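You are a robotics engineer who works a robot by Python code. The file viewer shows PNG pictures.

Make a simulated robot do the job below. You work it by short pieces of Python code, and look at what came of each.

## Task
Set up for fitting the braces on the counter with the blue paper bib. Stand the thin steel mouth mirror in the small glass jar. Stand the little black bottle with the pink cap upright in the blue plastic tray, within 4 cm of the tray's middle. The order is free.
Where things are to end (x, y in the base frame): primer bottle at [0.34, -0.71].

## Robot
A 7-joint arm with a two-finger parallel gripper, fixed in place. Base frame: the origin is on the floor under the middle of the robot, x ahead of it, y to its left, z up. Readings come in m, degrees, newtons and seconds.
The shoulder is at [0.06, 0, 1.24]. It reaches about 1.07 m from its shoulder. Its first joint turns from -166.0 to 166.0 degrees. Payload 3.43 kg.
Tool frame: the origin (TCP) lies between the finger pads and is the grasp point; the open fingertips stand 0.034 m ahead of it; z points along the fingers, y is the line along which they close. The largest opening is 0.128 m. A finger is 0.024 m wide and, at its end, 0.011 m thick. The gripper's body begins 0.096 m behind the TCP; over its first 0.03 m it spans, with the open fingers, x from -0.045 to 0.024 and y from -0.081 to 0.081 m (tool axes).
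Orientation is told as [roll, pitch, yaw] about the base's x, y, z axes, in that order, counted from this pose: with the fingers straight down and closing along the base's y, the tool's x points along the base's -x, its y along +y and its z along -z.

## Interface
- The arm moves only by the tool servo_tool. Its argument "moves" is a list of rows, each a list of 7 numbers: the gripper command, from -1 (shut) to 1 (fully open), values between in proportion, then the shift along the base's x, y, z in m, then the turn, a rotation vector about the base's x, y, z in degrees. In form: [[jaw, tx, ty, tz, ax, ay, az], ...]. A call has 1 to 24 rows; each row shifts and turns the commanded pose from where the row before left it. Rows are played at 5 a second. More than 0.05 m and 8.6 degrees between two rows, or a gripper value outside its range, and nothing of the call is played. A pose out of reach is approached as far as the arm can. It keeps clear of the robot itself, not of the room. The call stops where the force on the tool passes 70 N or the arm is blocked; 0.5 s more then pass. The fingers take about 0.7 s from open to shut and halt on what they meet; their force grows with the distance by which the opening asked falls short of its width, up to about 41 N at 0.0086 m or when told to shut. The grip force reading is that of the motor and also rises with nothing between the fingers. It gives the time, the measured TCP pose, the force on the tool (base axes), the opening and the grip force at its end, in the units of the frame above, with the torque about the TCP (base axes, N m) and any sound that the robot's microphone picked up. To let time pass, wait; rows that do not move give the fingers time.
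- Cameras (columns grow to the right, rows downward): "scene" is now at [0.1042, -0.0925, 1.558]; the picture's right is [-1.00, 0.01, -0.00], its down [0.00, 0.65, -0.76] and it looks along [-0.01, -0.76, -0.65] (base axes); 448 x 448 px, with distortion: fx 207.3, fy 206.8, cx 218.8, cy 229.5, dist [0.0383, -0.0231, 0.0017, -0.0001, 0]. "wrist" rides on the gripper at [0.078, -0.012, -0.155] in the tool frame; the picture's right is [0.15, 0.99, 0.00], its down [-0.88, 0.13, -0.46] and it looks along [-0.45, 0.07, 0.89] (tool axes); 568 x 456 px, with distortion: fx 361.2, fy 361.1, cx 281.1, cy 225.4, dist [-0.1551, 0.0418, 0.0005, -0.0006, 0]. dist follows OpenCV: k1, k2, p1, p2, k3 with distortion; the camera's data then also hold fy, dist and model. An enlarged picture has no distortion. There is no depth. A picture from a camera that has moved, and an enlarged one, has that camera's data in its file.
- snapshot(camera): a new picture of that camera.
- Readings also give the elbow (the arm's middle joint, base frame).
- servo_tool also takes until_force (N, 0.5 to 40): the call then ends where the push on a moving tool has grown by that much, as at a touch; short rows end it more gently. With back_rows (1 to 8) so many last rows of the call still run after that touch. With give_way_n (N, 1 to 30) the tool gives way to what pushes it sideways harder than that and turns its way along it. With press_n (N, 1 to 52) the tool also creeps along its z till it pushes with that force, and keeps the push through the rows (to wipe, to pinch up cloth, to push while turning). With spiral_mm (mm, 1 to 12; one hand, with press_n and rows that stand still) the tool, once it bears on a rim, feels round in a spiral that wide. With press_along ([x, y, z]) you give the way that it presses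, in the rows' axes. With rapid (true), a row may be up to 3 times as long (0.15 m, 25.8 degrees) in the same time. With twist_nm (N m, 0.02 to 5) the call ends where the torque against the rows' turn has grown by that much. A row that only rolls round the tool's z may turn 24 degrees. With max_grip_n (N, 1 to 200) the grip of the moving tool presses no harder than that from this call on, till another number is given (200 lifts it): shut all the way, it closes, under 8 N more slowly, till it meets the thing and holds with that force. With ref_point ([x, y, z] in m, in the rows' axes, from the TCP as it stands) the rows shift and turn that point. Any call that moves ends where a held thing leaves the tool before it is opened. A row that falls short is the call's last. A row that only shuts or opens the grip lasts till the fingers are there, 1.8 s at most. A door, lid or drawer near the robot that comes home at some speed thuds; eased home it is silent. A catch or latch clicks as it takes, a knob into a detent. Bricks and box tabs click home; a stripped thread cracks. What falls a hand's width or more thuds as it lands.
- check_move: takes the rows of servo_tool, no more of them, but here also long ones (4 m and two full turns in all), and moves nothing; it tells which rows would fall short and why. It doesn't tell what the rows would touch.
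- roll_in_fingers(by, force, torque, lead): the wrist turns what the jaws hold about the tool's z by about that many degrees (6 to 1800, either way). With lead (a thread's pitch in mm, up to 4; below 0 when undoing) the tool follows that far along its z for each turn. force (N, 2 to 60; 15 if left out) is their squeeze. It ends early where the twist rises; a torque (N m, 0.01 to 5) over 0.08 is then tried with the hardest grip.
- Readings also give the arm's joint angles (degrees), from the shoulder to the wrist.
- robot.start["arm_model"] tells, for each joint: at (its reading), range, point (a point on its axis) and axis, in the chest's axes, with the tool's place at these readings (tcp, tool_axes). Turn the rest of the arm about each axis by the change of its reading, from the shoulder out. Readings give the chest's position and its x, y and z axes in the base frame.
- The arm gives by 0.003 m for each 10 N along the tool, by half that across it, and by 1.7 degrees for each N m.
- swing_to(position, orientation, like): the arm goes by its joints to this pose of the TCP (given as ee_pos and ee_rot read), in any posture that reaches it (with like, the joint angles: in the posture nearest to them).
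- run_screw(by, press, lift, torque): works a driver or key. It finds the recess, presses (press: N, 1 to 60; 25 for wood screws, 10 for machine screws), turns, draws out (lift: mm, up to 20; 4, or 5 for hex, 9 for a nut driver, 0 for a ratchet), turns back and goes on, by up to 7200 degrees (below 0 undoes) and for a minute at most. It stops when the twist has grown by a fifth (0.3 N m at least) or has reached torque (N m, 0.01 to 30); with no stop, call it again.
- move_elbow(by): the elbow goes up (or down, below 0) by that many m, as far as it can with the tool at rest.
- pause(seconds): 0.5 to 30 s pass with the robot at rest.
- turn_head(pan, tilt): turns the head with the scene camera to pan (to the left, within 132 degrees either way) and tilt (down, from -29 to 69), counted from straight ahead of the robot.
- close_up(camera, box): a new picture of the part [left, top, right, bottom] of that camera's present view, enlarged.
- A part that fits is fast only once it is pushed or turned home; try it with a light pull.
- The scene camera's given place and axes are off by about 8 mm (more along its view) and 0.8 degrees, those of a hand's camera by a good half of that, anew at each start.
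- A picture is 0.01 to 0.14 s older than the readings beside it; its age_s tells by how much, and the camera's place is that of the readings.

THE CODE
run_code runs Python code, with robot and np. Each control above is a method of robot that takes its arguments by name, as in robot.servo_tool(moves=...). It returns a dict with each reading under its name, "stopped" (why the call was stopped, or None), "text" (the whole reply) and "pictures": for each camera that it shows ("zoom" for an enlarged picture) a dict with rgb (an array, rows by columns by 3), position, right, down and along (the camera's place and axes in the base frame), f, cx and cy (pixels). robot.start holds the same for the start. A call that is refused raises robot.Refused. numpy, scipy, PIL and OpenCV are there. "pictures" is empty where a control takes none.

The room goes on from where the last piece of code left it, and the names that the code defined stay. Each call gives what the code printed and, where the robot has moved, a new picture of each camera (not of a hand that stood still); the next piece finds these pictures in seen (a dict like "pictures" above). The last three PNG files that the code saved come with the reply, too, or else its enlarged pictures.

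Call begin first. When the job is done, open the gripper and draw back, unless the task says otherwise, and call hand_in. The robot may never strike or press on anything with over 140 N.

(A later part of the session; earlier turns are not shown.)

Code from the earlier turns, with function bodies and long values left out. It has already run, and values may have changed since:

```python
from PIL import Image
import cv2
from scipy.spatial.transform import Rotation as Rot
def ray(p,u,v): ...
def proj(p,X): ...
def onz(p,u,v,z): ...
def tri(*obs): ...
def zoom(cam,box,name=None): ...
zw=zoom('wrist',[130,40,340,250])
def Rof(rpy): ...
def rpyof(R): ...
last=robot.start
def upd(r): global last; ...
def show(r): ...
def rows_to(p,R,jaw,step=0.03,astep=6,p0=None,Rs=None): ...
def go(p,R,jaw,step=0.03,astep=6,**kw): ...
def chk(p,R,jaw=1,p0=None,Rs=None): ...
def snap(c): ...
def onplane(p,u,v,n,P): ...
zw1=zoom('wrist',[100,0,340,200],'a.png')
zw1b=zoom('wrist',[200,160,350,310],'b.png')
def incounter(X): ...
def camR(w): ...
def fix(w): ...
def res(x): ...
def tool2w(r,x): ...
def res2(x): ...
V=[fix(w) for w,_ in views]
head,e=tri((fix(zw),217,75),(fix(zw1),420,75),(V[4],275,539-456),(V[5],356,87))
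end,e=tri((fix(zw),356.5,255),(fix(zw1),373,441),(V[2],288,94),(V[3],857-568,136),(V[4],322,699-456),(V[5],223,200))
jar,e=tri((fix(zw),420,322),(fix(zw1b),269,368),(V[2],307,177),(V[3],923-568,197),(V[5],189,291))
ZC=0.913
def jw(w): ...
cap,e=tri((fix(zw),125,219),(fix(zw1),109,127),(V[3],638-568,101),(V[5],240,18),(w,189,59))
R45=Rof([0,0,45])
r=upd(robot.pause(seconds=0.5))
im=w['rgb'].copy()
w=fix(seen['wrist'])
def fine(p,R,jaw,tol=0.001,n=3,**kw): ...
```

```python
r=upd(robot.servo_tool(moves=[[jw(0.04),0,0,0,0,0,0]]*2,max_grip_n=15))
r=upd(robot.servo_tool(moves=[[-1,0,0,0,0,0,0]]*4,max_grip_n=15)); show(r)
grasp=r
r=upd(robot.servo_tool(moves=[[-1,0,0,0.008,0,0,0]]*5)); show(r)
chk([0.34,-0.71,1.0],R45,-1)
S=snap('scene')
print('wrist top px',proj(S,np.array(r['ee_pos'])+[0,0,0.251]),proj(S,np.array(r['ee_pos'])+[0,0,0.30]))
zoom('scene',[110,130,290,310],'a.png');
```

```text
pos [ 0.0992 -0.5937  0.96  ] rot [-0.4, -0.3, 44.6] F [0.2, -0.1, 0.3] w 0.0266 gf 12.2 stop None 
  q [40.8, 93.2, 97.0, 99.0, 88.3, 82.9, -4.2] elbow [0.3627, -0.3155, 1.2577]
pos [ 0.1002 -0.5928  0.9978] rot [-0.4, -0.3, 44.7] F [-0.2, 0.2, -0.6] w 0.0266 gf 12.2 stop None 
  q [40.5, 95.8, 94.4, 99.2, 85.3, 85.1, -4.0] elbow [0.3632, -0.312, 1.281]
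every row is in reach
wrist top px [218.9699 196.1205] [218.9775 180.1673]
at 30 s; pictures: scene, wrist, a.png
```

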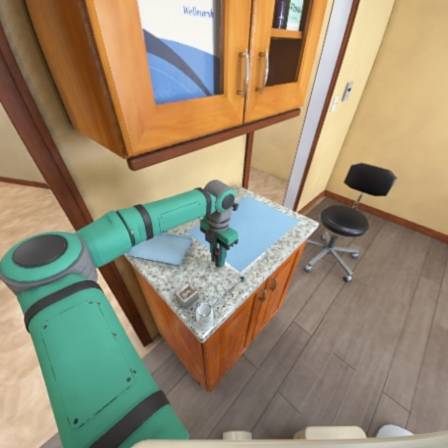

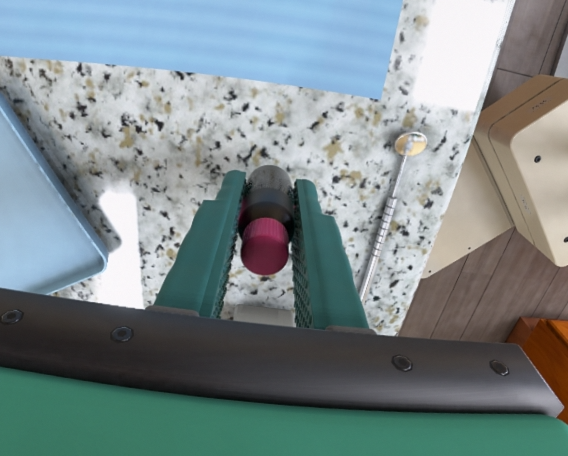

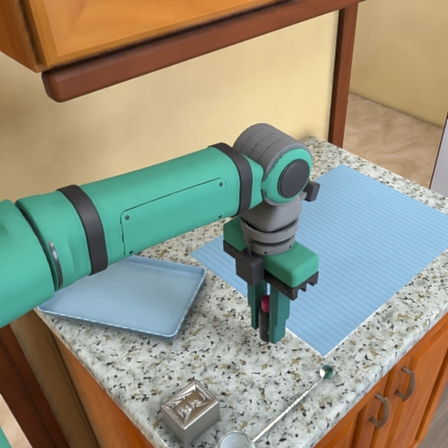

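```python
r=upd(robot.move_elbow(by=-0.08)); show(r)
r=go([0.2,-0.64,0.998],R45,-1,step=0.015)
w=fix(snap('wrist'))
zoom('scene',[90,120,270,300],'a.png');
```

```text
pos [ 0.1003 -0.5929  0.9978] rot [-0.3, -0.1, 44.6] F [-0.1, -0.4, -0.3] w 0.0266 gf 12.2 stop None 
  q [40.6, 85.2, 84.0, 99.2, 94.1, 96.9, -4.0] elbow [0.3628, -0.3132, 1.2055]
pos [ 0.1988 -0.6394  1.0002] rot [-0.2, -0.3, 45.1] F [-0.7, 0.9, -0.1] w 0.0266 gf 12.5 stop None 
  q [38.0, 85.9, 83.7, 86.3, 94.8, 96.2, 11.1] elbow [0.3785, -0.2979, 1.2124]
at 33 s; pictures: scene, wrist, a.png
```

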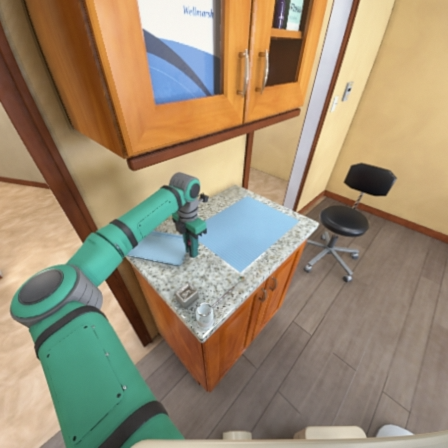

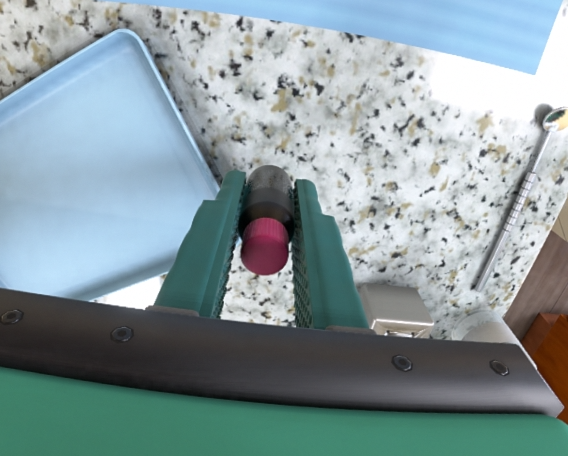

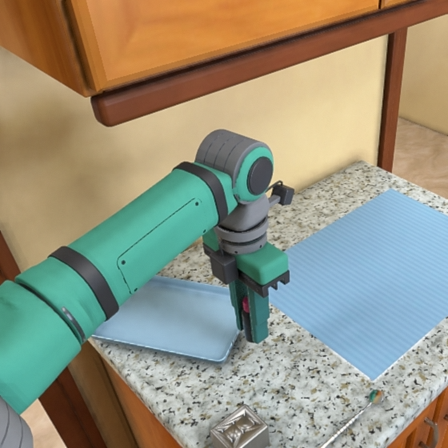

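```python
print(onz(w,125,29,0.933))
r=go([0.34,-0.71,0.996],R45,-1,step=0.012)
fine([0.34,-0.71,0.99],R45,-1,tol=0.002)
zoom('scene',[90,120,270,300],'a.png');
```

```text
[ 0.2107 -0.7616  0.933 ]
pos [ 0.3415 -0.7112  0.9974] rot [0.2, 0.1, 45.1] F [1.4, -0.1, 0.1] w 0.0266 gf 12.4 stop None 
  q [42.6, 88.0, 84.4, 55.1, 94.7, 93.5, 37.4] elbow [0.3547, -0.3258, 1.2259]
pos [ 0.3392 -0.7097  0.9896] rot [0.1, 0.1, 45.1] F [0.1, 0.3, -0.3] w 0.0266 gf 12.2 stop None 
  q [42.4, 87.4, 84.7, 55.9, 95.0, 93.0, 36.8] elbow [0.3526, -0.3248, 1.2224]
at 37 s; pictures: scene, wrist, a.png
```

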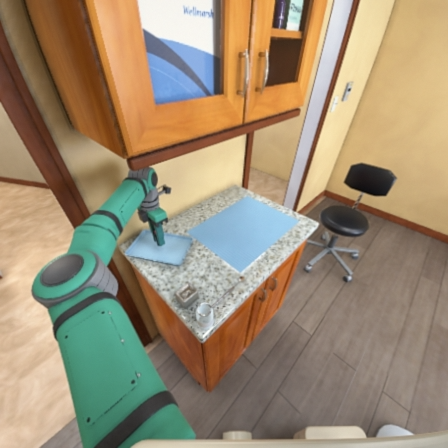

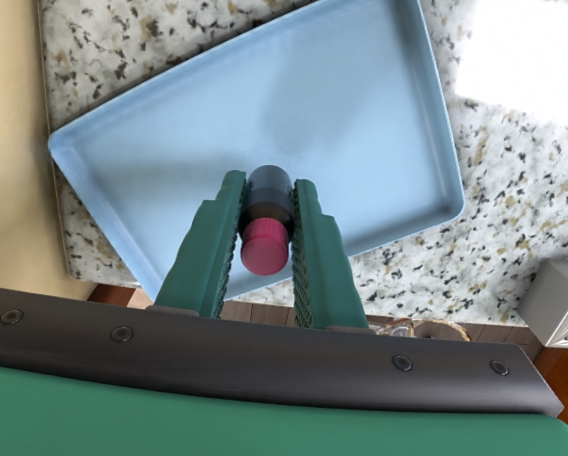

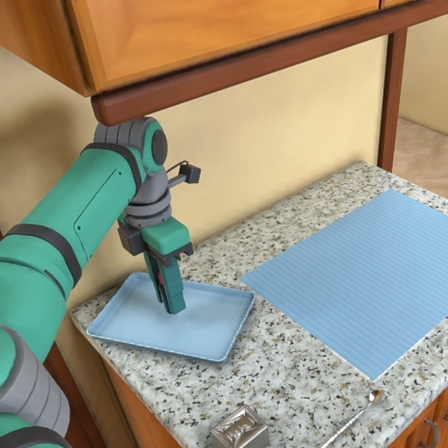

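```python
w=fix(seen['wrist'])
a=onz(w,47,138,0.932); b=onz(w,466,214,0.932); print(a,b,(a+b)/2)
Rg=Rof(grasp['ee_rot'])
go([0.34,-0.71,0.974],Rg,-1,step=0.006)
r=upd(robot.servo_tool(moves=[[-1,0,0,-0.001,0,0,0]]*18,until_force=2.5)); show(r)
r=upd(robot.pause(seconds=0.6)); show(r)
```

```text
[ 0.4334 -0.8186  0.932 ] [ 0.2428 -0.6128  0.932 ] [ 0.3381 -0.7157  0.932 ]
pos [ 0.3395 -0.7093  0.9721] rot [-0.6, 0.0, 44.6] F [-0.3, -0.2, -0.2] w 0.0266 gf 12.0 stop None 
  q [42.0, 86.4, 85.5, 56.6, 95.9, 91.4, 37.0] elbow [0.3572, -0.3189, 1.2135]
pos [ 0.341  -0.7112  0.9636] rot [-0.5, -0.1, 44.8] F [0.2, 0.7, 0.7] w 0.0266 gf 11.7 stop stopped in row 11: the force on the tool changed by as much as was asked; the commanded pose now lies on the row's line, as far along as the tool got 
  q [42.2, 85.8, 85.8, 56.3, 96.2, 90.8, 37.1] elbow [0.3528, -0.322, 1.2105]
pos [ 0.341  -0.7112  0.9636] rot [-0.5, 0.0, 44.6] F [0.8, 0.2, -0.3] w 0.0266 gf 11.9 stop None 
  q [42.2, 85.8, 85.8, 56.3, 96.2, 90.8, 37.1] elbow [0.3528, -0.322, 1.2105]
at 41 s; pictures: scene, wrist
```

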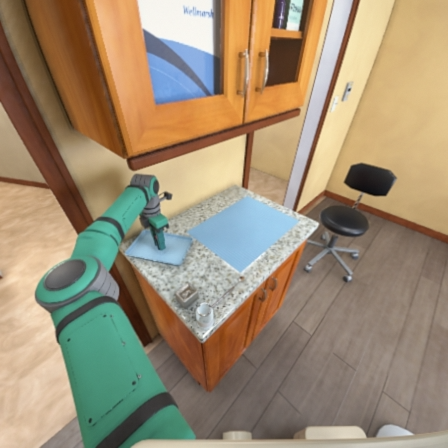

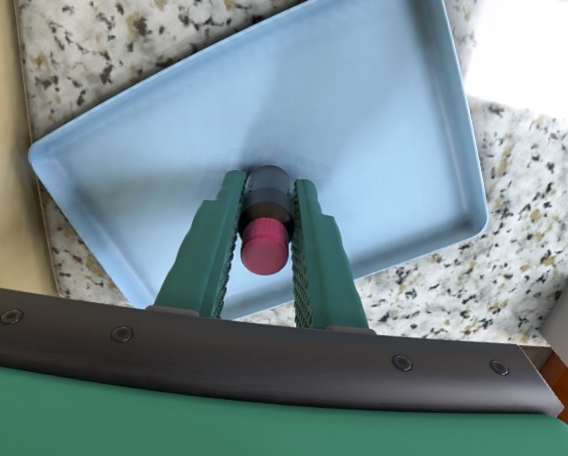

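```python
r=upd(robot.servo_tool(moves=[[jw(0.031),0,0,0,0,0,0]]*3+[[jw(0.045),0,0,0,0,0,0]]*2+[[jw(0.07),0,0,0,0,0,0]]*3)); show(r)
p=np.array(r['ee_pos'])
go(p+[0,0,0.032],R45,jw(0.07),step=0.008)
go(p+[-0.045,-0.045,0.032],R45,jw(0.07),step=0.01)
```

```text
pos [ 0.339  -0.7105  0.9624] rot [-0.5, 0.0, 44.6] F [0.2, 0.8, -0.8] w 0.0706 gf 0.1 stop None 
  q [42.2, 85.9, 85.9, 56.4, 96.2, 90.8, 37.0] elbow [0.3534, -0.3233, 1.2143]
pos [ 0.3394 -0.71    0.9959] rot [-0.1, -0.2, 44.6] F [-0.1, -0.5, 0.3] w 0.0706 gf 0.3 stop None 
  q [42.5, 88.2, 85.0, 55.8, 94.7, 93.2, 37.2] elbow [0.3548, -0.3213, 1.2286]
pos [ 0.2956 -0.7563  0.9945] rot [0.1, -0.2, 44.9] F [-0.4, -0.1, -1.2] w 0.0706 gf 0.1 stop None 
  q [52.5, 88.6, 85.2, 43.2, 94.4, 92.5, 39.5] elbow [0.292, -0.3679, 1.2331]
at 46 s; pictures: scene, wrist
```

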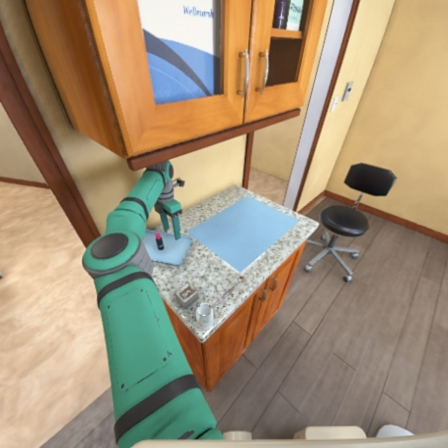

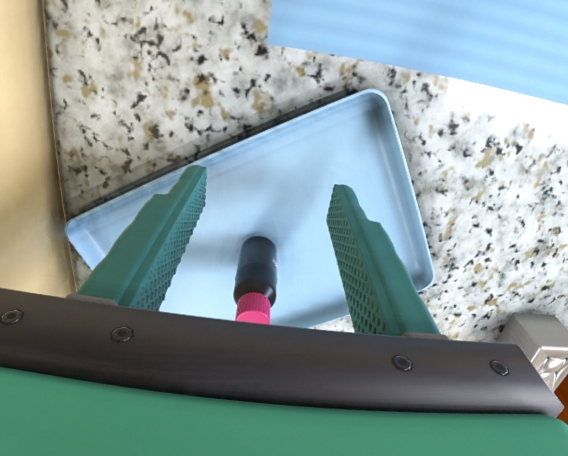

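```python
go([0.16,-0.62,0.998],R45,jw(0.07),step=0.015)
a=(end-head); a[2]=0; a/=np.linalg.norm(a); print(a,np.degrees(np.arctan2(a[1],a[0])))
neck,e=tri((fix(zw),261.5,128),(fix(zw1),404,193)); print(neck,e,(end-neck)@a)
g=end-0.095*a
go([g[0],g[1],0.99],R45,jw(0.03),step=0.015)
fine([g[0],g[1],0.985],R45,jw(0.03))
r=upd(robot.pause(seconds=0.5))
wm=fix(zoom('wrist',[170,50,370,290],'a.png'))
print({k:v for k,v in wm.items() if k!='rgb'})
```

```text
pos [ 0.1591 -0.618   0.9991] rot [-0.1, 0.2, 45.2] F [-0.4, 0.0, 0.4] w 0.0706 gf 0.1 stop None 
  q [37.9, 86.5, 84.8, 92.7, 93.4, 95.1, 4.3] elbow [0.3774, -0.3002, 1.2174]
[0.7023 0.7119 0.    ] 45.38897695791211
[ 0.0442 -0.5238  0.9092] [0.0007, 0.0007] 0.1080824083424641
pos [ 0.0538 -0.5136  0.9896] rot [-0.1, 0.1, 45.1] F [0.7, 0.3, -0.1] w 0.0315 gf 0.1 stop None 
  q [38.2, 84.7, 85.9, 114.4, 93.3, 95.8, -17.3] elbow [0.3757, -0.3015, 1.2029]
pos [ 0.0535 -0.5161  0.984 ] rot [0.0, 0.0, 45.1] F [-0.1, 0.2, -0.5] w 0.0299 gf 0.0 stop None 
  q [38.4, 84.4, 86.4, 114.0, 93.6, 95.5, -17.2] elbow [0.3733, -0.303, 1.1993]
pos [ 0.0535 -0.5152  0.9853] rot [0.0, 0.0, 45.1] F [-0.4, -1.0, 0.0] w 0.0299 gf 0.0 stop None 
  q [38.3, 84.5, 86.3, 114.4, 93.5, 95.6, -17.5] elbow [0.3762, -0.2984, 1.1993]
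{'position': array([-0.0001, -0.5736,  1.1418]), 'right': array([-0.8078,  0.5894, -0.0015]), 'down': array([0.5233, 0.7183, 0.4586]), 'along': array([ 0.2713,  0.3697, -0.8886]), 'f': 652.4, 'cx': 305.3, 'cy': 334.1, 'age_s': 0.047}
at 54 s; pictures: scene, wrist, a.png
```

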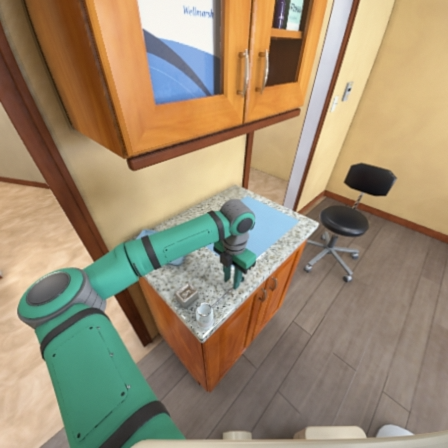

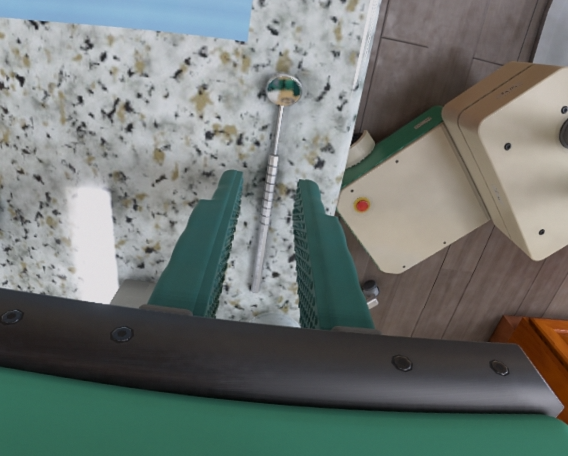

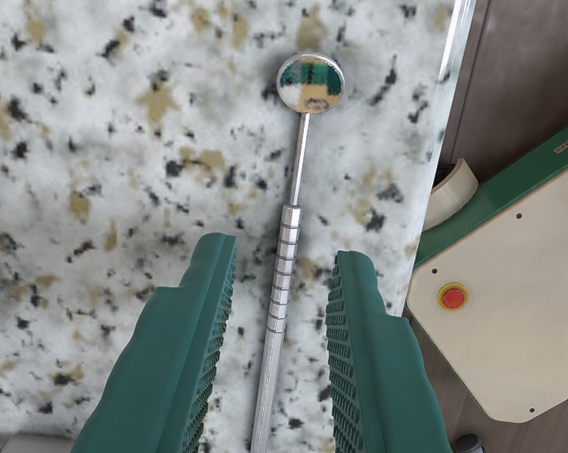

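```python
w=fix(seen['wrist'])
neck=onz(wm,292,207,0.9165); endp=onz(w,255.5,290,0.916); hd=onz(wm,311,83,0.919)
print(neck,endp,hd,np.linalg.norm(neck-endp),'dia',np.linalg.norm(onz(wm,282,215,.916)-onz(wm,299.5,217,.916)))
print(tri((wm,292,207),(fix(zw1),404,193),(fix(zw),261.5,128)))
print(tri((wm,311,83),(fix(zw1),420,75),(V[5],356,87)))
print(tri((w,255.5,290),(V[2],288,94),(fix(zw1),373,441)))
f=fix(zw1b)
print('jar inner',np.linalg.norm(onz(f,210,367,jar[2])-onz(f,327,370,jar[2])),'outer',np.linalg.norm(onz(f,198,365,jar[2])-onz(f,339,368,jar[2])))
def Rhor(az,pitch=0):
    # tool z horizontal toward azimuth az, tool x up
    z=np.array([np.cos(np.radians(az)),np.sin(np.radians(az)),0]); x=np.array([0,0,1.]); y=np.cross(z,x)
    return Rot.from_rotvec(-y*pitch,degrees=True).as_matrix()@np.array([x,y,z]).T
for az in (225,200,180,250,270):
    R=Rhor(az); P=jar+[0,0,0.12]-0.031*R[:,2]
    rows=rows_to([0.06,-0.51,1.08],R45,-1,0.1,15)+rows_to(P,R,-1,0.1,15,p0=[0.06,-0.51,1.08],Rs=R45)+[[-1,0,0,-0.1,0,0,0]]
    print(az,P,robot.check_move(moves=rows)['text'])
```

```text
[ 0.0427 -0.5235  0.9165] [ 0.1184 -0.4456  0.916 ] [ 0.013 -0.553  0.919] 0.1085625179028805 dia 0.006269293950429289
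(array([ 0.0436, -0.5234,  0.9139]), [0.0006, 0.001, 0.0008])
(array([ 0.0136, -0.5533,  0.9176]), [0.0006, 0.0006, 0.0003])
(array([ 0.1192, -0.4456,  0.9152]), [0.0006, 0.0003, 0.0008])
jar inner 0.032640707499048155 outer 0.03929163915904459
225 [ 0.1592 -0.3779  1.1113] every row is in reach
200 [ 0.1664 -0.3892  1.1113] every row is in reach
180 [ 0.1683 -0.3998  1.1113] every row is in reach
250 [ 0.1479 -0.3707  1.1113] would fall short: row 5, 6, 7, 8, 9 (row 5: joint 4 at its end (1 is at the shoulder); short by 0.015 m and 9.0 degrees; another posture of the arm reaches the last pose)
270 [ 0.1373 -0.3688  1.1113] would fall short: row 4, 5, 6, 7, 8, 9 (row 4: joint 4 at its end (1 is at the shoulder); short by 0.003 m and 2.0 degrees; no clear posture reaches the last pose from here; it does with the tool turned by [-15.0, 0.0, 0.0] degrees about the base axes)
at 54 s; pictures: scene, wrist
```

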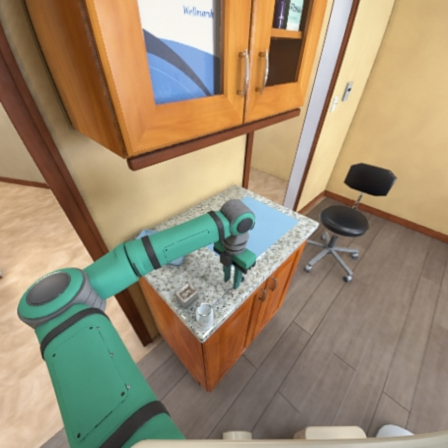

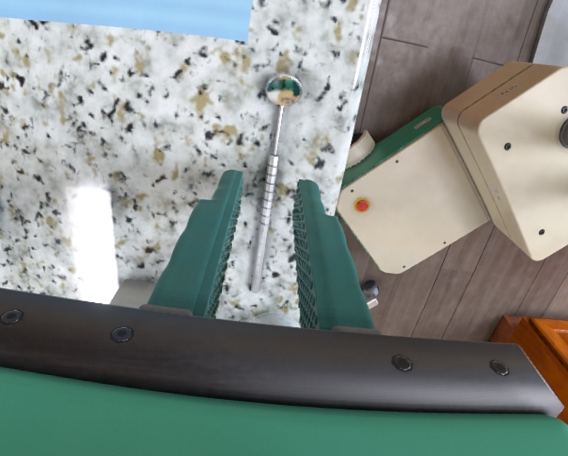

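```python
r=robot.turn_head(pan=-15,tilt=25); sA=snap('scene')
r=robot.turn_head(pan=25,tilt=30); sB=snap('scene')
Image.fromarray(np.hstack([sB['rgb'],sA['rgb']])).resize((1344,672),Image.LANCZOS).save('a.png')
r=upd(robot.turn_head(pan=-85,tilt=50)); show(r)
```

```text
pos [ 0.0535 -0.5154  0.9853] rot [0.0, 0.0, 45.1] F [0.0, -0.4, -0.4] w 0.0299 gf 0.0 stop None 
  q [38.3, 84.5, 86.3, 114.4, 93.5, 95.6, -17.5] elbow [0.3762, -0.2984, 1.1993]
at 60 s; pictures: scene, wrist, a.png
```

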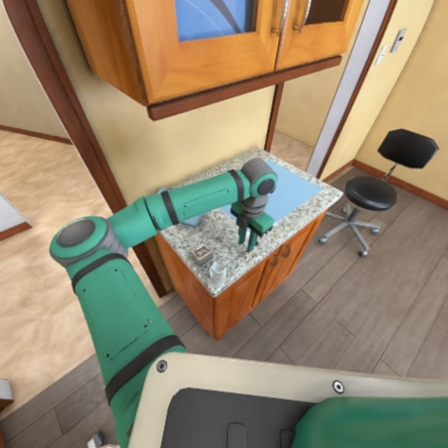

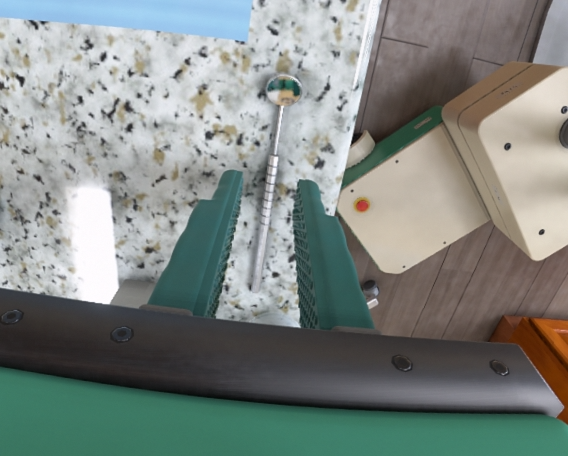

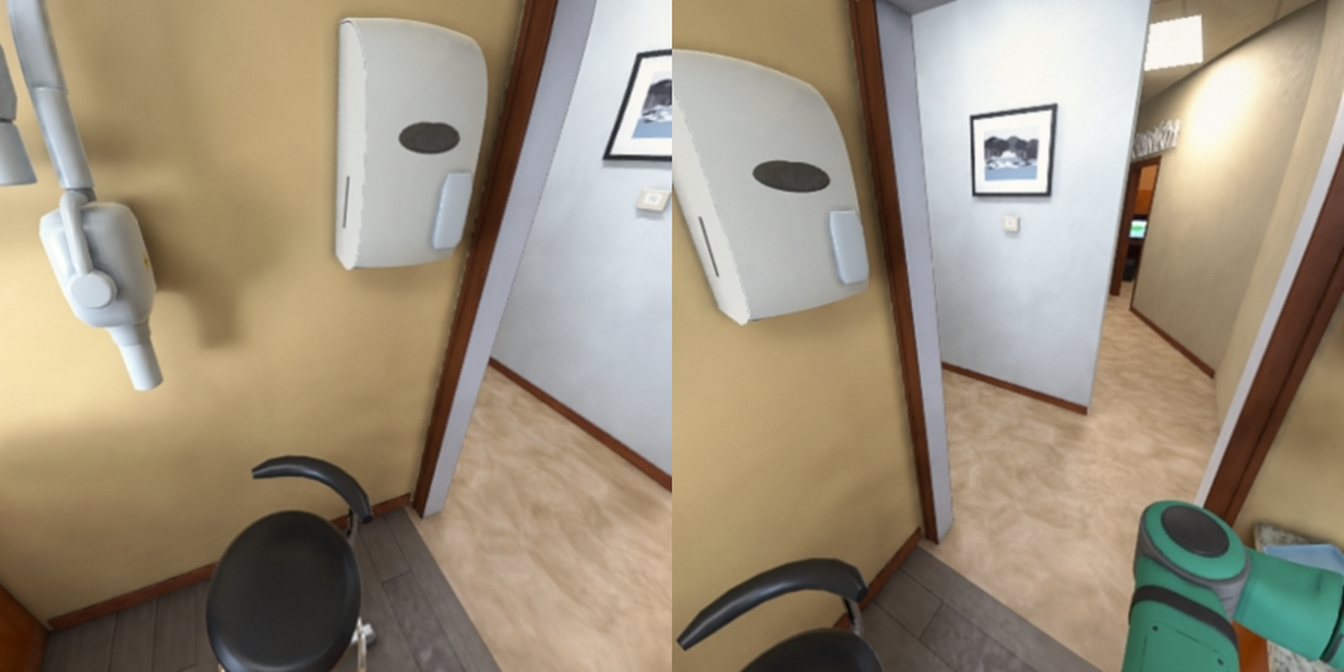

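```python
end=np.array([0.1190,-0.4456,0.916]); neck=np.array([0.0432,-0.5234,0.916]); a=(end-neck)/np.linalg.norm(end-neck)
yaw=np.degrees(np.arctan2(a[1],a[0])); Rm=Rof([0,0,yaw]); g=end-0.0955*a; print(g,yaw)
go([g[0],g[1],0.96],Rm,jw(0.022),step=0.008)
fine([g[0],g[1],0.956],Rm,jw(0.022))
r=upd(robot.servo_tool(moves=[[jw(0.022),0,0,-0.001,0,0,0]]*14,until_force=2.5)); show(r)
zoom('wrist',[190,70,350,290],'a.png');
```

```text
[ 0.0524 -0.514   0.916 ] 45.7459966383701
pos [ 0.052  -0.5126  0.9595] rot [0.0, -0.1, 45.5] F [-1.1, -0.3, -0.5] w 0.0234 gf 0.1 stop None 
  q [38.1, 82.2, 88.1, 114.6, 96.2, 94.9, -17.8] elbow [0.3728, -0.2994, 1.1833]
pos [ 0.0529 -0.5122  0.9562] rot [0.1, -0.1, 45.9] F [0.8, -0.2, 0.0] w 0.0234 gf 0.2 stop None 
  q [38.2, 82.0, 88.4, 114.3, 96.5, 94.7, -18.2] elbow [0.3711, -0.2981, 1.1839]
pos [ 0.0519 -0.5143  0.9562] rot [0.4, 0.2, 45.7] F [-0.2, 0.4, 0.0] w 0.0225 gf 0.1 stop None 
  q [38.1, 81.9, 88.3, 114.0, 96.4, 94.4, -17.4] elbow [0.3722, -0.2965, 1.1785]
pos [ 0.051  -0.5154  0.9484] rot [0.4, 0.2, 45.7] F [-0.2, -0.6, 0.8] w 0.0224 gf 0.1 stop stopped in row 10: the force on the tool changed by as much as was asked; the commanded pose now lies on the row's line, as far along as the tool got 
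  q [38.2, 81.4, 89.1, 113.8, 97.2, 93.9, -17.3] elbow [0.3695, -0.2977, 1.1757]
at 65 s; pictures: scene, wrist, a.png
```

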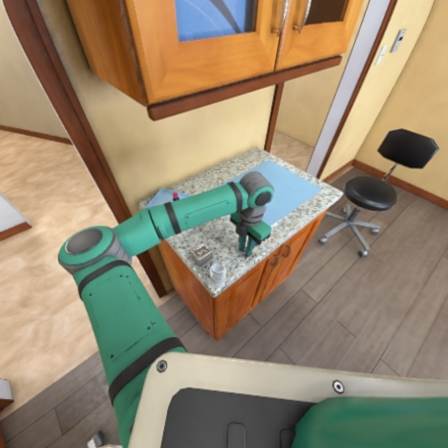

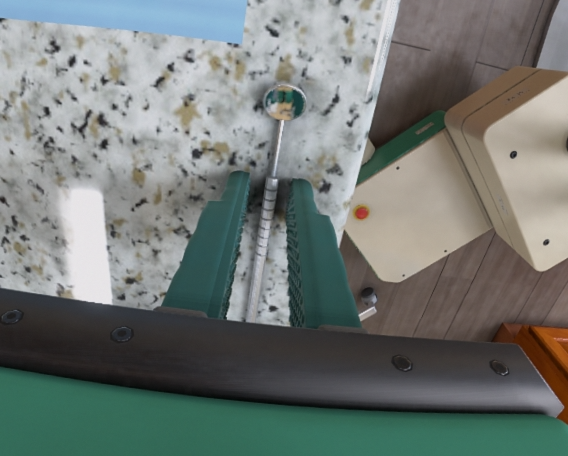

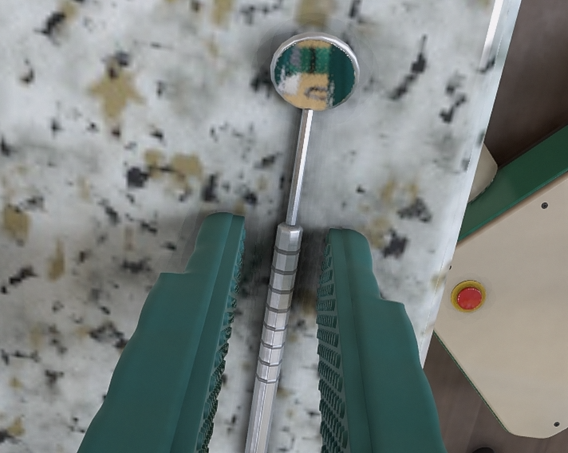

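```python
r=upd(robot.servo_tool(moves=[[jw(0.012),0,0,0,0,0,0]]*3,max_grip_n=22)); show(r)
r=upd(robot.servo_tool(moves=[[-1,0,0,0,0,0,0]]*5,max_grip_n=22)); show(r)
gm=r
za=zoom('wrist',[190,70,350,290],'a.png')
r=upd(robot.servo_tool(moves=[[-1,0,0,0.003,0,0,0]]*4+[[-1,0,0,0.006,0,0,0]]*3)); show(r)
zb=zoom('wrist',[190,70,350,290],'b.png')
```

```text
pos [ 0.0509 -0.5155  0.9483] rot [0.2, 0.1, 45.8] F [-0.2, 0.8, 0.5] w 0.0119 gf 0.0 stop None 
  q [38.2, 81.5, 89.1, 113.7, 97.2, 94.0, -17.4] elbow [0.3717, -0.2966, 1.1751]
pos [ 0.0507 -0.5149  0.9483] rot [0.2, 0.1, 45.8] F [0.4, 1.1, 0.3] w 0.0058 gf 19.3 stop None 
  q [38.2, 81.5, 89.1, 113.9, 97.2, 94.0, -17.5] elbow [0.3717, -0.2966, 1.1751]
pos [ 0.0512 -0.5155  0.9777] rot [0.2, 0.2, 45.8] F [0.0, 0.2, 0.1] w 0.0058 gf 19.6 stop None 
  q [38.4, 83.7, 86.6, 114.0, 94.2, 95.4, -17.8] elbow [0.3741, -0.2977, 1.1953]
at 70 s; pictures: scene, wrist, a.png, b.png
```

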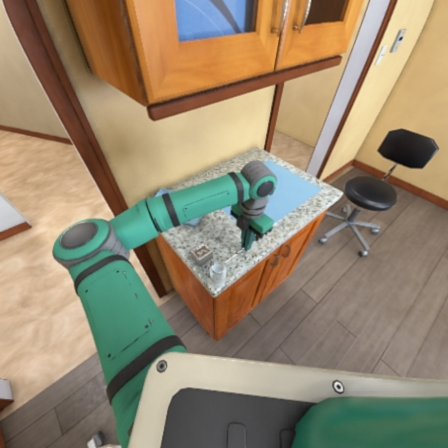

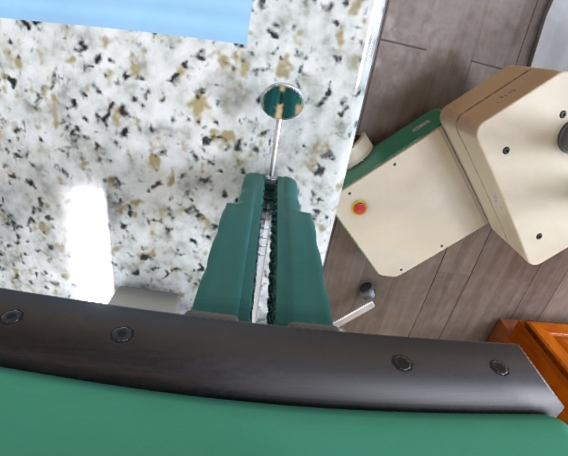

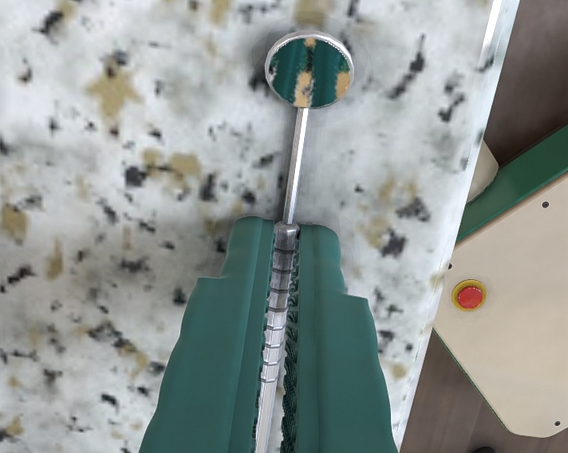

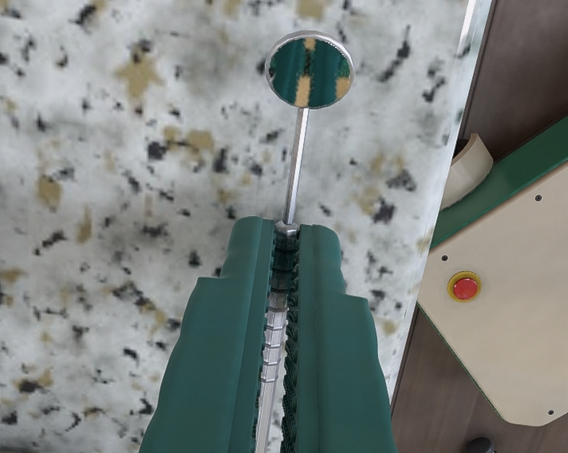

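```python
Et=Rof(gm['ee_rot']).T@(end-np.array(gm['ee_pos'])); print('end in tool',Et)
Et[1]=0
go([0.07,-0.49,1.11],Rm,-1,step=0.015)
Rh=Rhor(215)
Ph=jar+[0,0,0.04]-Rh@Et; print(Ph)
chk(Ph,Rh,-1)
rows=rows_to(Ph,Rh,-1,0.02,3.5); n=len(rows); print(n)
r=upd(robot.servo_tool(moves=rows[:n//2])); show(r)
```

```text
end in tool [-0.0974 -0.0008  0.0321]
pos [ 0.0699 -0.489   1.1108] rot [0.1, 0.0, 45.8] F [0.3, -0.8, -0.2] w 0.0058 gf 19.0 stop None 
  q [34.7, 98.7, 78.9, 116.0, 77.2, 96.0, -17.9] elbow [0.391, -0.2739, 1.3096]
[ 0.1636 -0.3814  1.1287]
every row is in reach
26
pos [ 0.1165 -0.4389  1.1204] rot [2.8, 45.1, 42.4] F [0.2, 0.4, -0.8] w 0.0058 gf 19.3 stop None 
  q [3.4, 71.4, 68.6, 135.9, 84.3, 73.1, 2.2] elbow [0.4741, -0.0656, 1.1165]
at 75 s; pictures: scene, wrist
```

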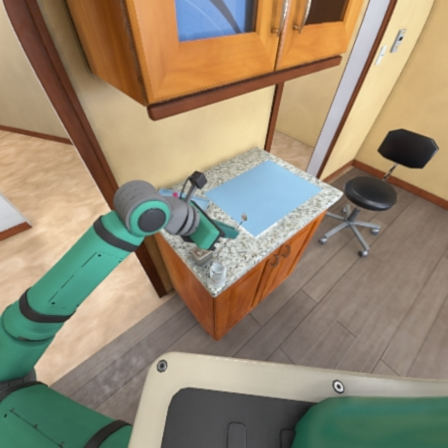

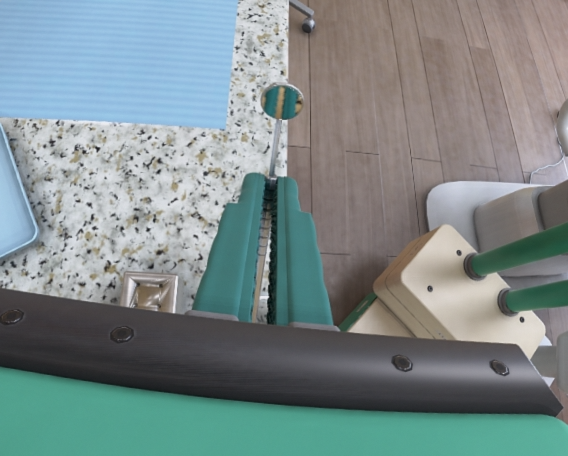

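```python
r=go(Ph,Rh,-1,step=0.02,astep=3.5)
fine(Ph,Rh,-1,tol=0.0015)
S=snap('scene'); print(proj(S,jar),proj(S,tool2w(last,Et)))
u,v=proj(S,jar)
zs2=zoom('scene',[int(u-45),int(v-65),int(u+45),int(v+25)],'a.png')
print(proj(zs2,jar),proj(zs2,tool2w(last,Et)),proj(zs2,tool2w(last,[0,0,0.032])))
```

```text
pos [ 0.1644 -0.3779  1.1281] rot [-64.2, 89.8, -29.2] F [-0.5, 0.0, -1.0] w 0.0058 gf 19.7 stop None 
  q [-22.0, 32.9, 72.2, 132.9, 64.2, 70.5, 42.9] elbow [0.3042, 0.0577, 0.883]
pos [ 0.1629 -0.3839  1.1275] rot [-58.6, 89.7, -23.6] F [0.1, 0.4, 0.6] w 0.0058 gf 19.2 stop None 
  q [-21.1, 33.3, 72.0, 132.6, 64.4, 70.0, 42.9] elbow [0.3065, 0.0557, 0.8832]
pos [ 0.1644 -0.3805  1.1286] rot [95.0, 89.6, 130.1] F [-0.1, -0.4, -0.2] w 0.0058 gf 19.7 stop None 
  q [-21.6, 33.1, 72.2, 132.8, 64.3, 70.0, 42.1] elbow [0.3026, 0.0537, 0.8812]
[219.6457 266.7483] [219.5054 260.1153]
[227.1068 327.6223] [226.4099 294.669 ] [225.8978 191.6422]
at 80 s; pictures: scene, wrist, a.png
```

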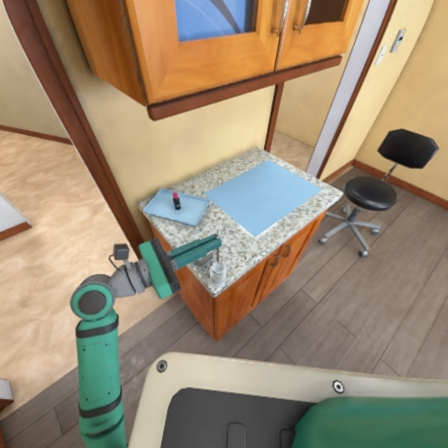

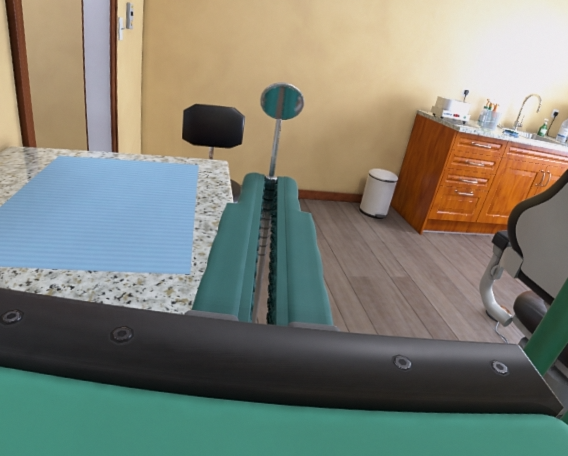

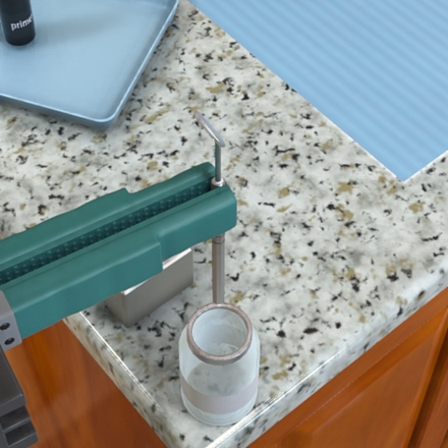

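```python
def Pend(E,R): return np.array(E)-R@Et
r=go(Pend(jar+[0,0,0.004],Rh),Rh,-1,step=0.005,until_force=2.5)
print('end',tool2w(last,Et))
zs2=zoom('scene',[int(u-38),int(v-45),int(u+38),int(v+31)],'a.png')
print(proj(zs2,jar),proj(zs2,tool2w(last,Et)),proj(zs2,tool2w(last,[0,0,0.032])))
```

```text
pos [ 0.1651 -0.3804  1.0922] rot [-88.1, 89.6, -53.2] F [-0.2, -0.7, 0.1] w 0.0058 gf 19.5 stop None 
  q [-25.7, 28.8, 76.5, 130.9, 66.2, 73.8, 47.0] elbow [0.2742, 0.0583, 0.8658]
end [ 0.1392 -0.3993  0.9948]
[227.7877 270.3594] [224.0363 267.486 ] [224.7348 158.6177]
at 82 s; pictures: scene, wrist, a.png
```

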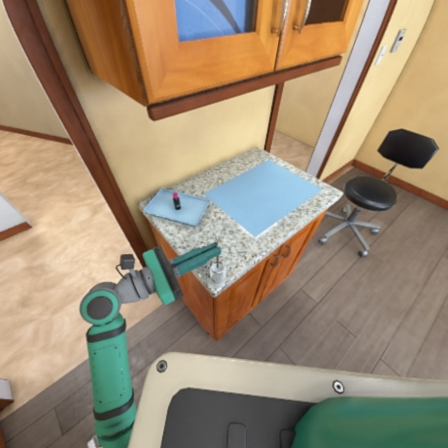

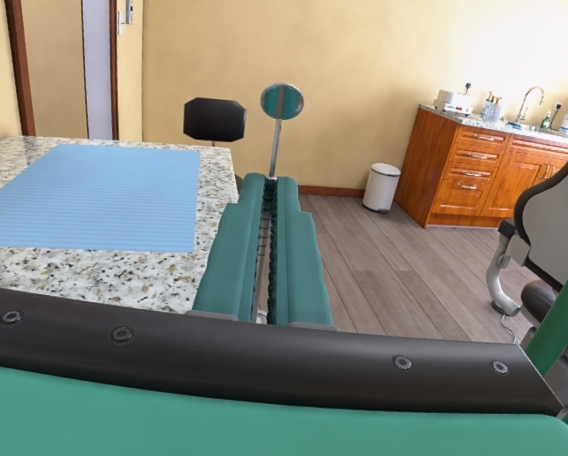

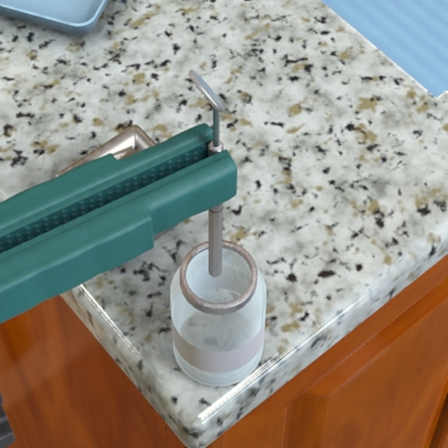

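```python
r=go(Pend([jar[0],jar[1],0.945],Rh),Rh,-1,step=0.005,until_force=2.0)
print('end',tool2w(last,Et))
if not r['stopped']:
    Rl=Rhor(215,15); print(Rl[:,0],Rl[:,2])
    dz=Rh[:,2]
    El=np.array([jar[0],jar[1],0.932])-0.0105*dz
    chk(Pend(El,Rl),Rl,-1)
    r=go(Pend(El,Rl),Rl,-1,step=0.003,astep=1.5,until_force=2.0)
    print('end',tool2w(last,Et),El)
zs2=zoom('scene',[int(u-38),int(v-45),int(u+38),int(v+31)],'a.png')
```

```text
pos [ 0.1593 -0.3833  1.043 ] rot [88.9, 89.7, 124.0] F [0.9, 0.5, -0.6] w 0.0058 gf 19.2 stop None 
  q [-33.2, 23.2, 84.1, 127.9, 69.2, 78.8, 52.2] elbow [0.228, 0.0614, 0.8435]
end [ 0.1327 -0.4014  0.9456]
[-0.212  -0.1485  0.9659] [-0.7912 -0.554  -0.2588]
every row is in reach
pos [ 0.153  -0.3892  1.0348] rot [0.2, 75.4, 35.0] F [0.1, -0.1, 0.3] w 0.0058 gf 19.1 stop None 
  q [-24.6, 33.3, 80.8, 132.0, 77.0, 77.1, 43.7] elbow [0.3005, 0.0672, 0.8807]
end [ 0.1476 -0.3929  0.9325] [ 0.1459 -0.3938  0.932 ]
at 87 s; pictures: scene, wrist, a.png
```

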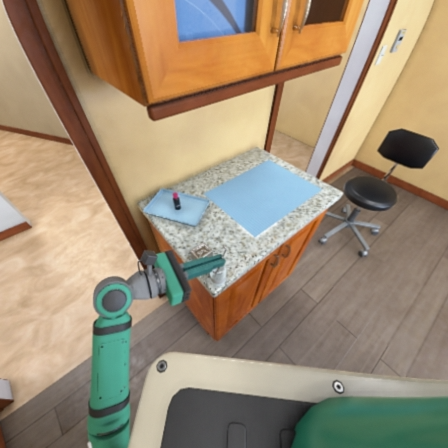

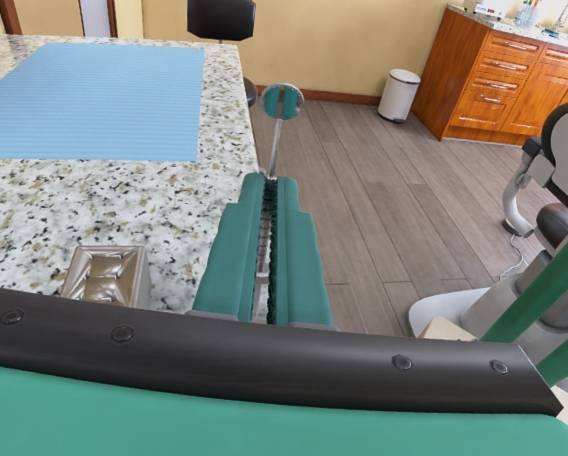

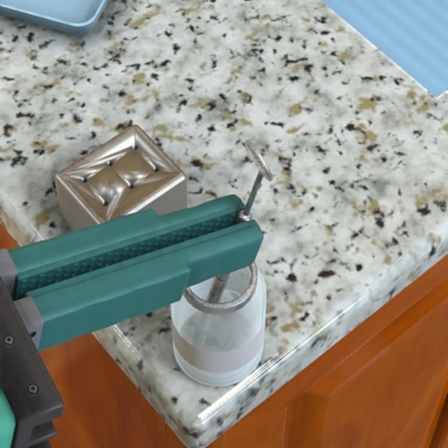

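```python
r=upd(robot.servo_tool(moves=[[-1,0,0,-0.001,0,0,0]]*20,until_force=1.8)); show(r)
print('end',tool2w(last,Et),'finger low edge',tool2w(last,[-0.012,0,0.034]))
r=upd(robot.pause(seconds=0.6)); show(r)
zs2=zoom('scene',[int(u-38),int(v-45),int(u+38),int(v+31)],'a.png')
zb=zoom('wrist',[190,70,350,290],'b.png')
```

```text
pos [ 0.1528 -0.3881  1.0215] rot [0.2, 75.4, 35.0] F [0.6, 0.4, 1.6] w 0.0058 gf 19.3 stop stopped in row 16: the force on the tool changed by as much as was asked; the commanded pose now lies on the row's line, as far along as the tool got 
  q [-26.4, 32.1, 82.8, 131.2, 77.8, 77.8, 45.6] elbow [0.2906, 0.067, 0.8733]
end [ 0.1474 -0.3918  0.9192] finger low edge [ 0.1283 -0.4051  1.0013]
pos [ 0.1528 -0.3881  1.0215] rot [0.2, 75.4, 35.0] F [0.1, -0.2, 1.2] w 0.0058 gf 19.5 stop None 
  q [-26.4, 32.1, 82.8, 131.2, 77.8, 77.8, 45.6] elbow [0.2906, 0.067, 0.8733]
at 91 s; pictures: scene, wrist, a.png, b.png
```

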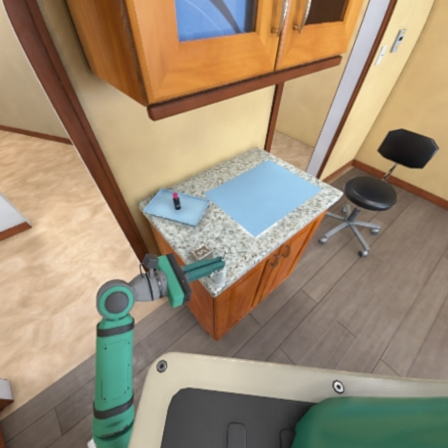

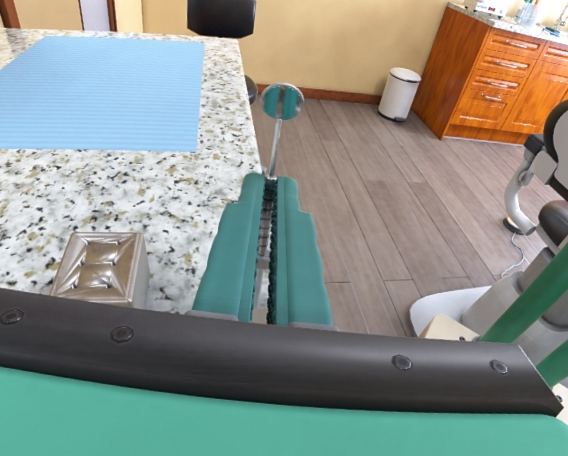

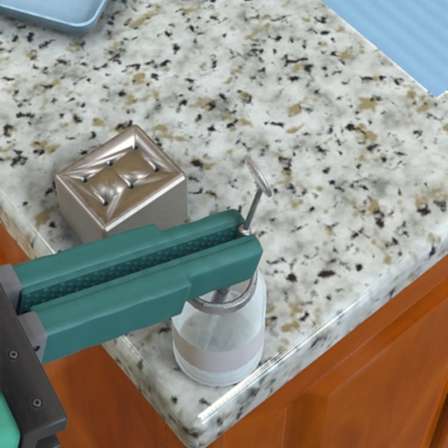

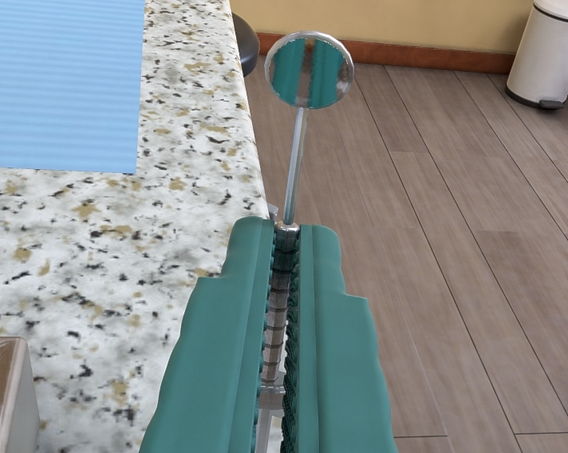

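```python
r=upd(robot.servo_tool(moves=[[jw(0.010),0,0,0,0,0,0]]*4+[[jw(0.016),0,0,0,0,0,0]]*3+[[jw(0.026),0,0,0,0,0,0]]*2+[[jw(0.045),0,0,0,0,0,0]]*3)); show(r); print(r['text'][-300:])
r=upd(robot.pause(seconds=1.0))
zs2=zoom('scene',[int(u-38),int(v-45),int(u+38),int(v+31)],'a.png')
zb=zoom('wrist',[170,70,370,330],'b.png')
```

```text
pos [ 0.1521 -0.3895  1.0213] rot [0.2, 75.3, 35.0] F [-0.3, -0.2, 1.0] w 0.0453 gf 0.1 stop None 
  q [-26.2, 32.1, 82.8, 131.1, 77.8, 77.8, 45.6] elbow [0.2896, 0.0716, 0.8769]
rce: 0.1
joint angles: [-26.2, 32.1, 82.8, 131.1, 77.8, 77.8, 45.6]
elbow: [0.2896, 0.0716, 0.8769]
joints allow a turn about the tool's z of: [130.0, -340.0]
chest position: [0.0598, 0.0004, 1.2398]
chest axes: [[1.0, 0.0, 0.0001], [0.0, 1.0, 0.0], [-0.0001, 0.0, 1.0]]
head pan, tilt: [-85.0, 49.9]
at 95 s; pictures: scene, wrist, a.png, b.png
```

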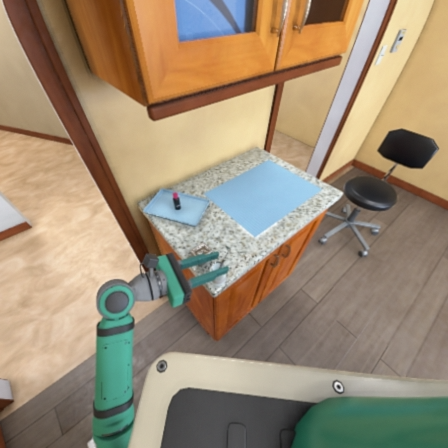

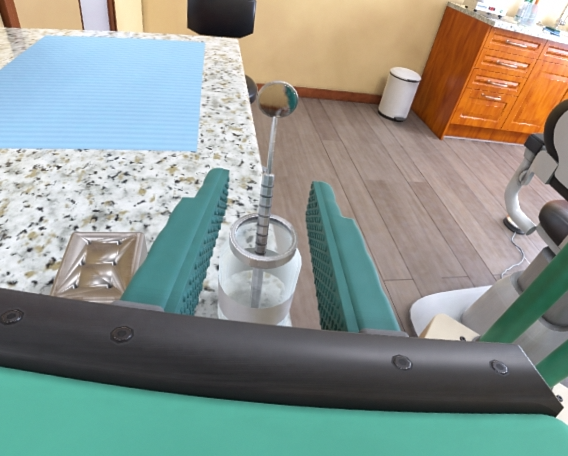

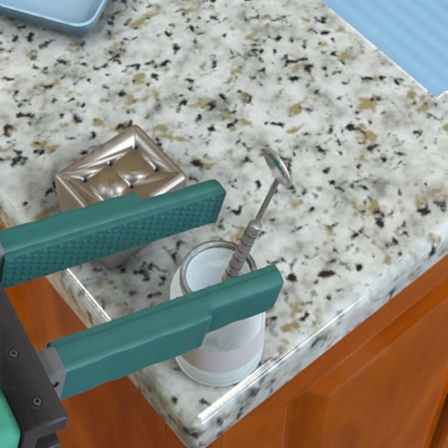

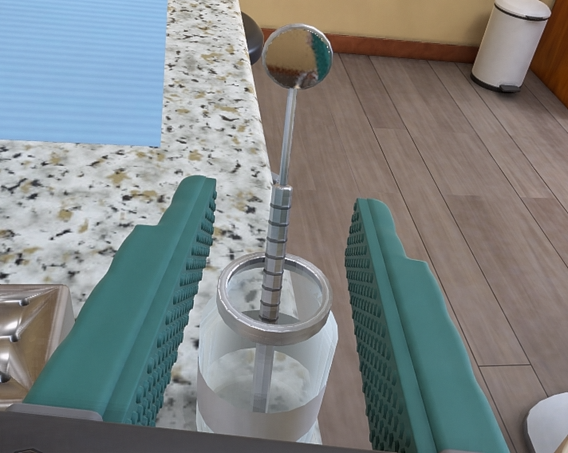

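```python
p=np.array(last['ee_pos'])
P1=p-0.055*Rl[:,2]+[0,0,0.025]
chk(P1,Rl,jw(0.045))
go(P1,Rl,jw(0.045),step=0.008)
Rb=Rhor(215,30); P2=P1+[0.01,-0.005,0.09]
chk(P2,Rb,1)
go(P2,Rb,1,step=0.015,astep=3)
r=upd(robot.pause(seconds=4))
zs3=zoom('scene',[130,150,290,310],'a.png')
zs2=zoom('scene',[int(u-38),int(v-45),int(u+38),int(v+31)],'b.png')
zt=zoom('scene',[138,165,218,245],'c.png')
```

```text
every row is in reach
pos [ 0.196  -0.3597  1.06  ] rot [-0.8, 74.8, 34.1] F [0.8, -0.5, -0.6] w 0.0453 gf 0.0 stop None 
  q [-26.5, 37.8, 75.6, 131.0, 69.5, 79.8, 44.5] elbow [0.3236, 0.0892, 0.9044]
every row is in reach
pos [ 0.2052 -0.3635  1.1498] rot [0.2, 60.0, 35.5] F [-0.3, 0.2, -0.5] w 0.1282 gf 0.2 stop None 
  q [-14.5, 59.5, 62.8, 133.2, 65.7, 77.2, 27.8] elbow [0.4401, 0.0613, 1.0354]
at 103 s; pictures: scene, wrist, a.png, b.png, c.png
```

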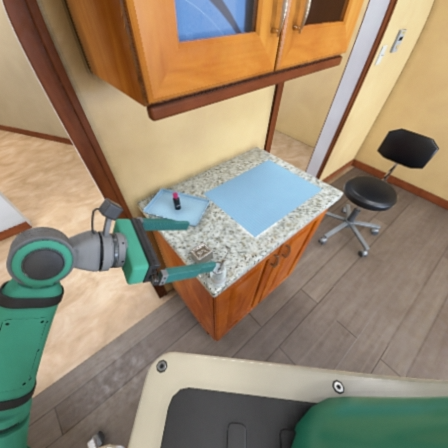

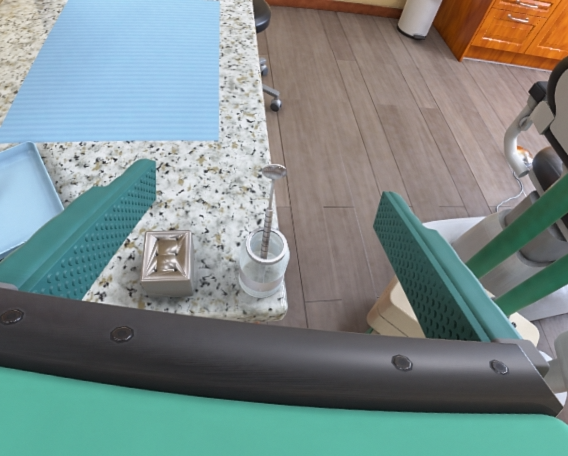

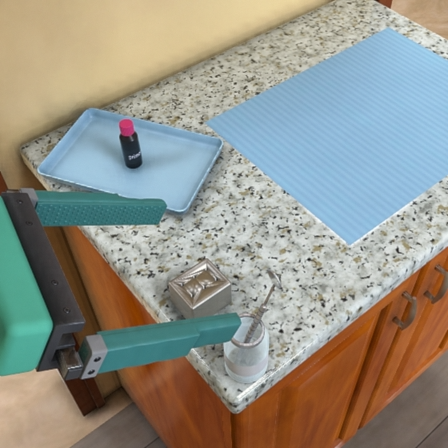

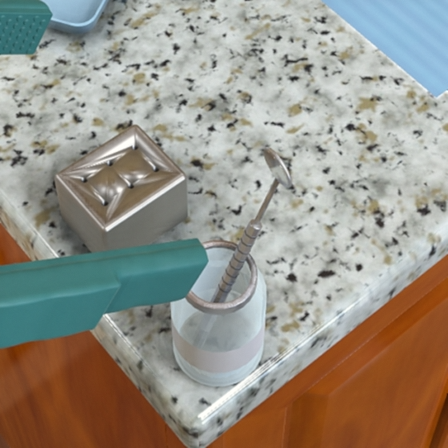

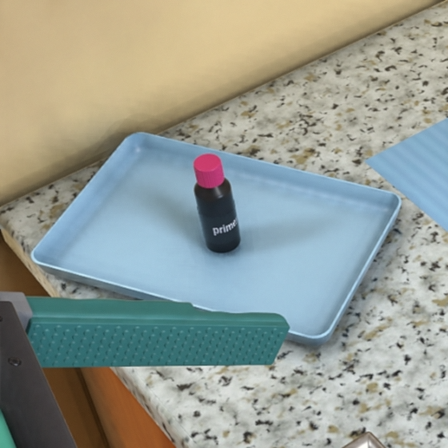

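```python
cs=[onz(zt,*q,0.932) for q in [(133,130),(403,195),(329,341),(29,260)]]
c=np.mean(cs,0); b=onz(zt,207,162,0.9925)
print('tray middle',c,'bottle',b,'offset',np.linalg.norm((b-c)[:2]))
w=fix(seen['wrist']); print('jar now',onz(w,266,245,jar[2]),'before',jar)
```

```text
tray middle [ 0.343  -0.7145  0.932 ] bottle [ 0.3455 -0.7182  0.9925] offset 0.004364341170567918
jar now [ 0.1365 -0.3999  0.9913] before [ 0.1373 -0.3998  0.9913]
at 103 s; pictures: none, as the robot has not moved
```

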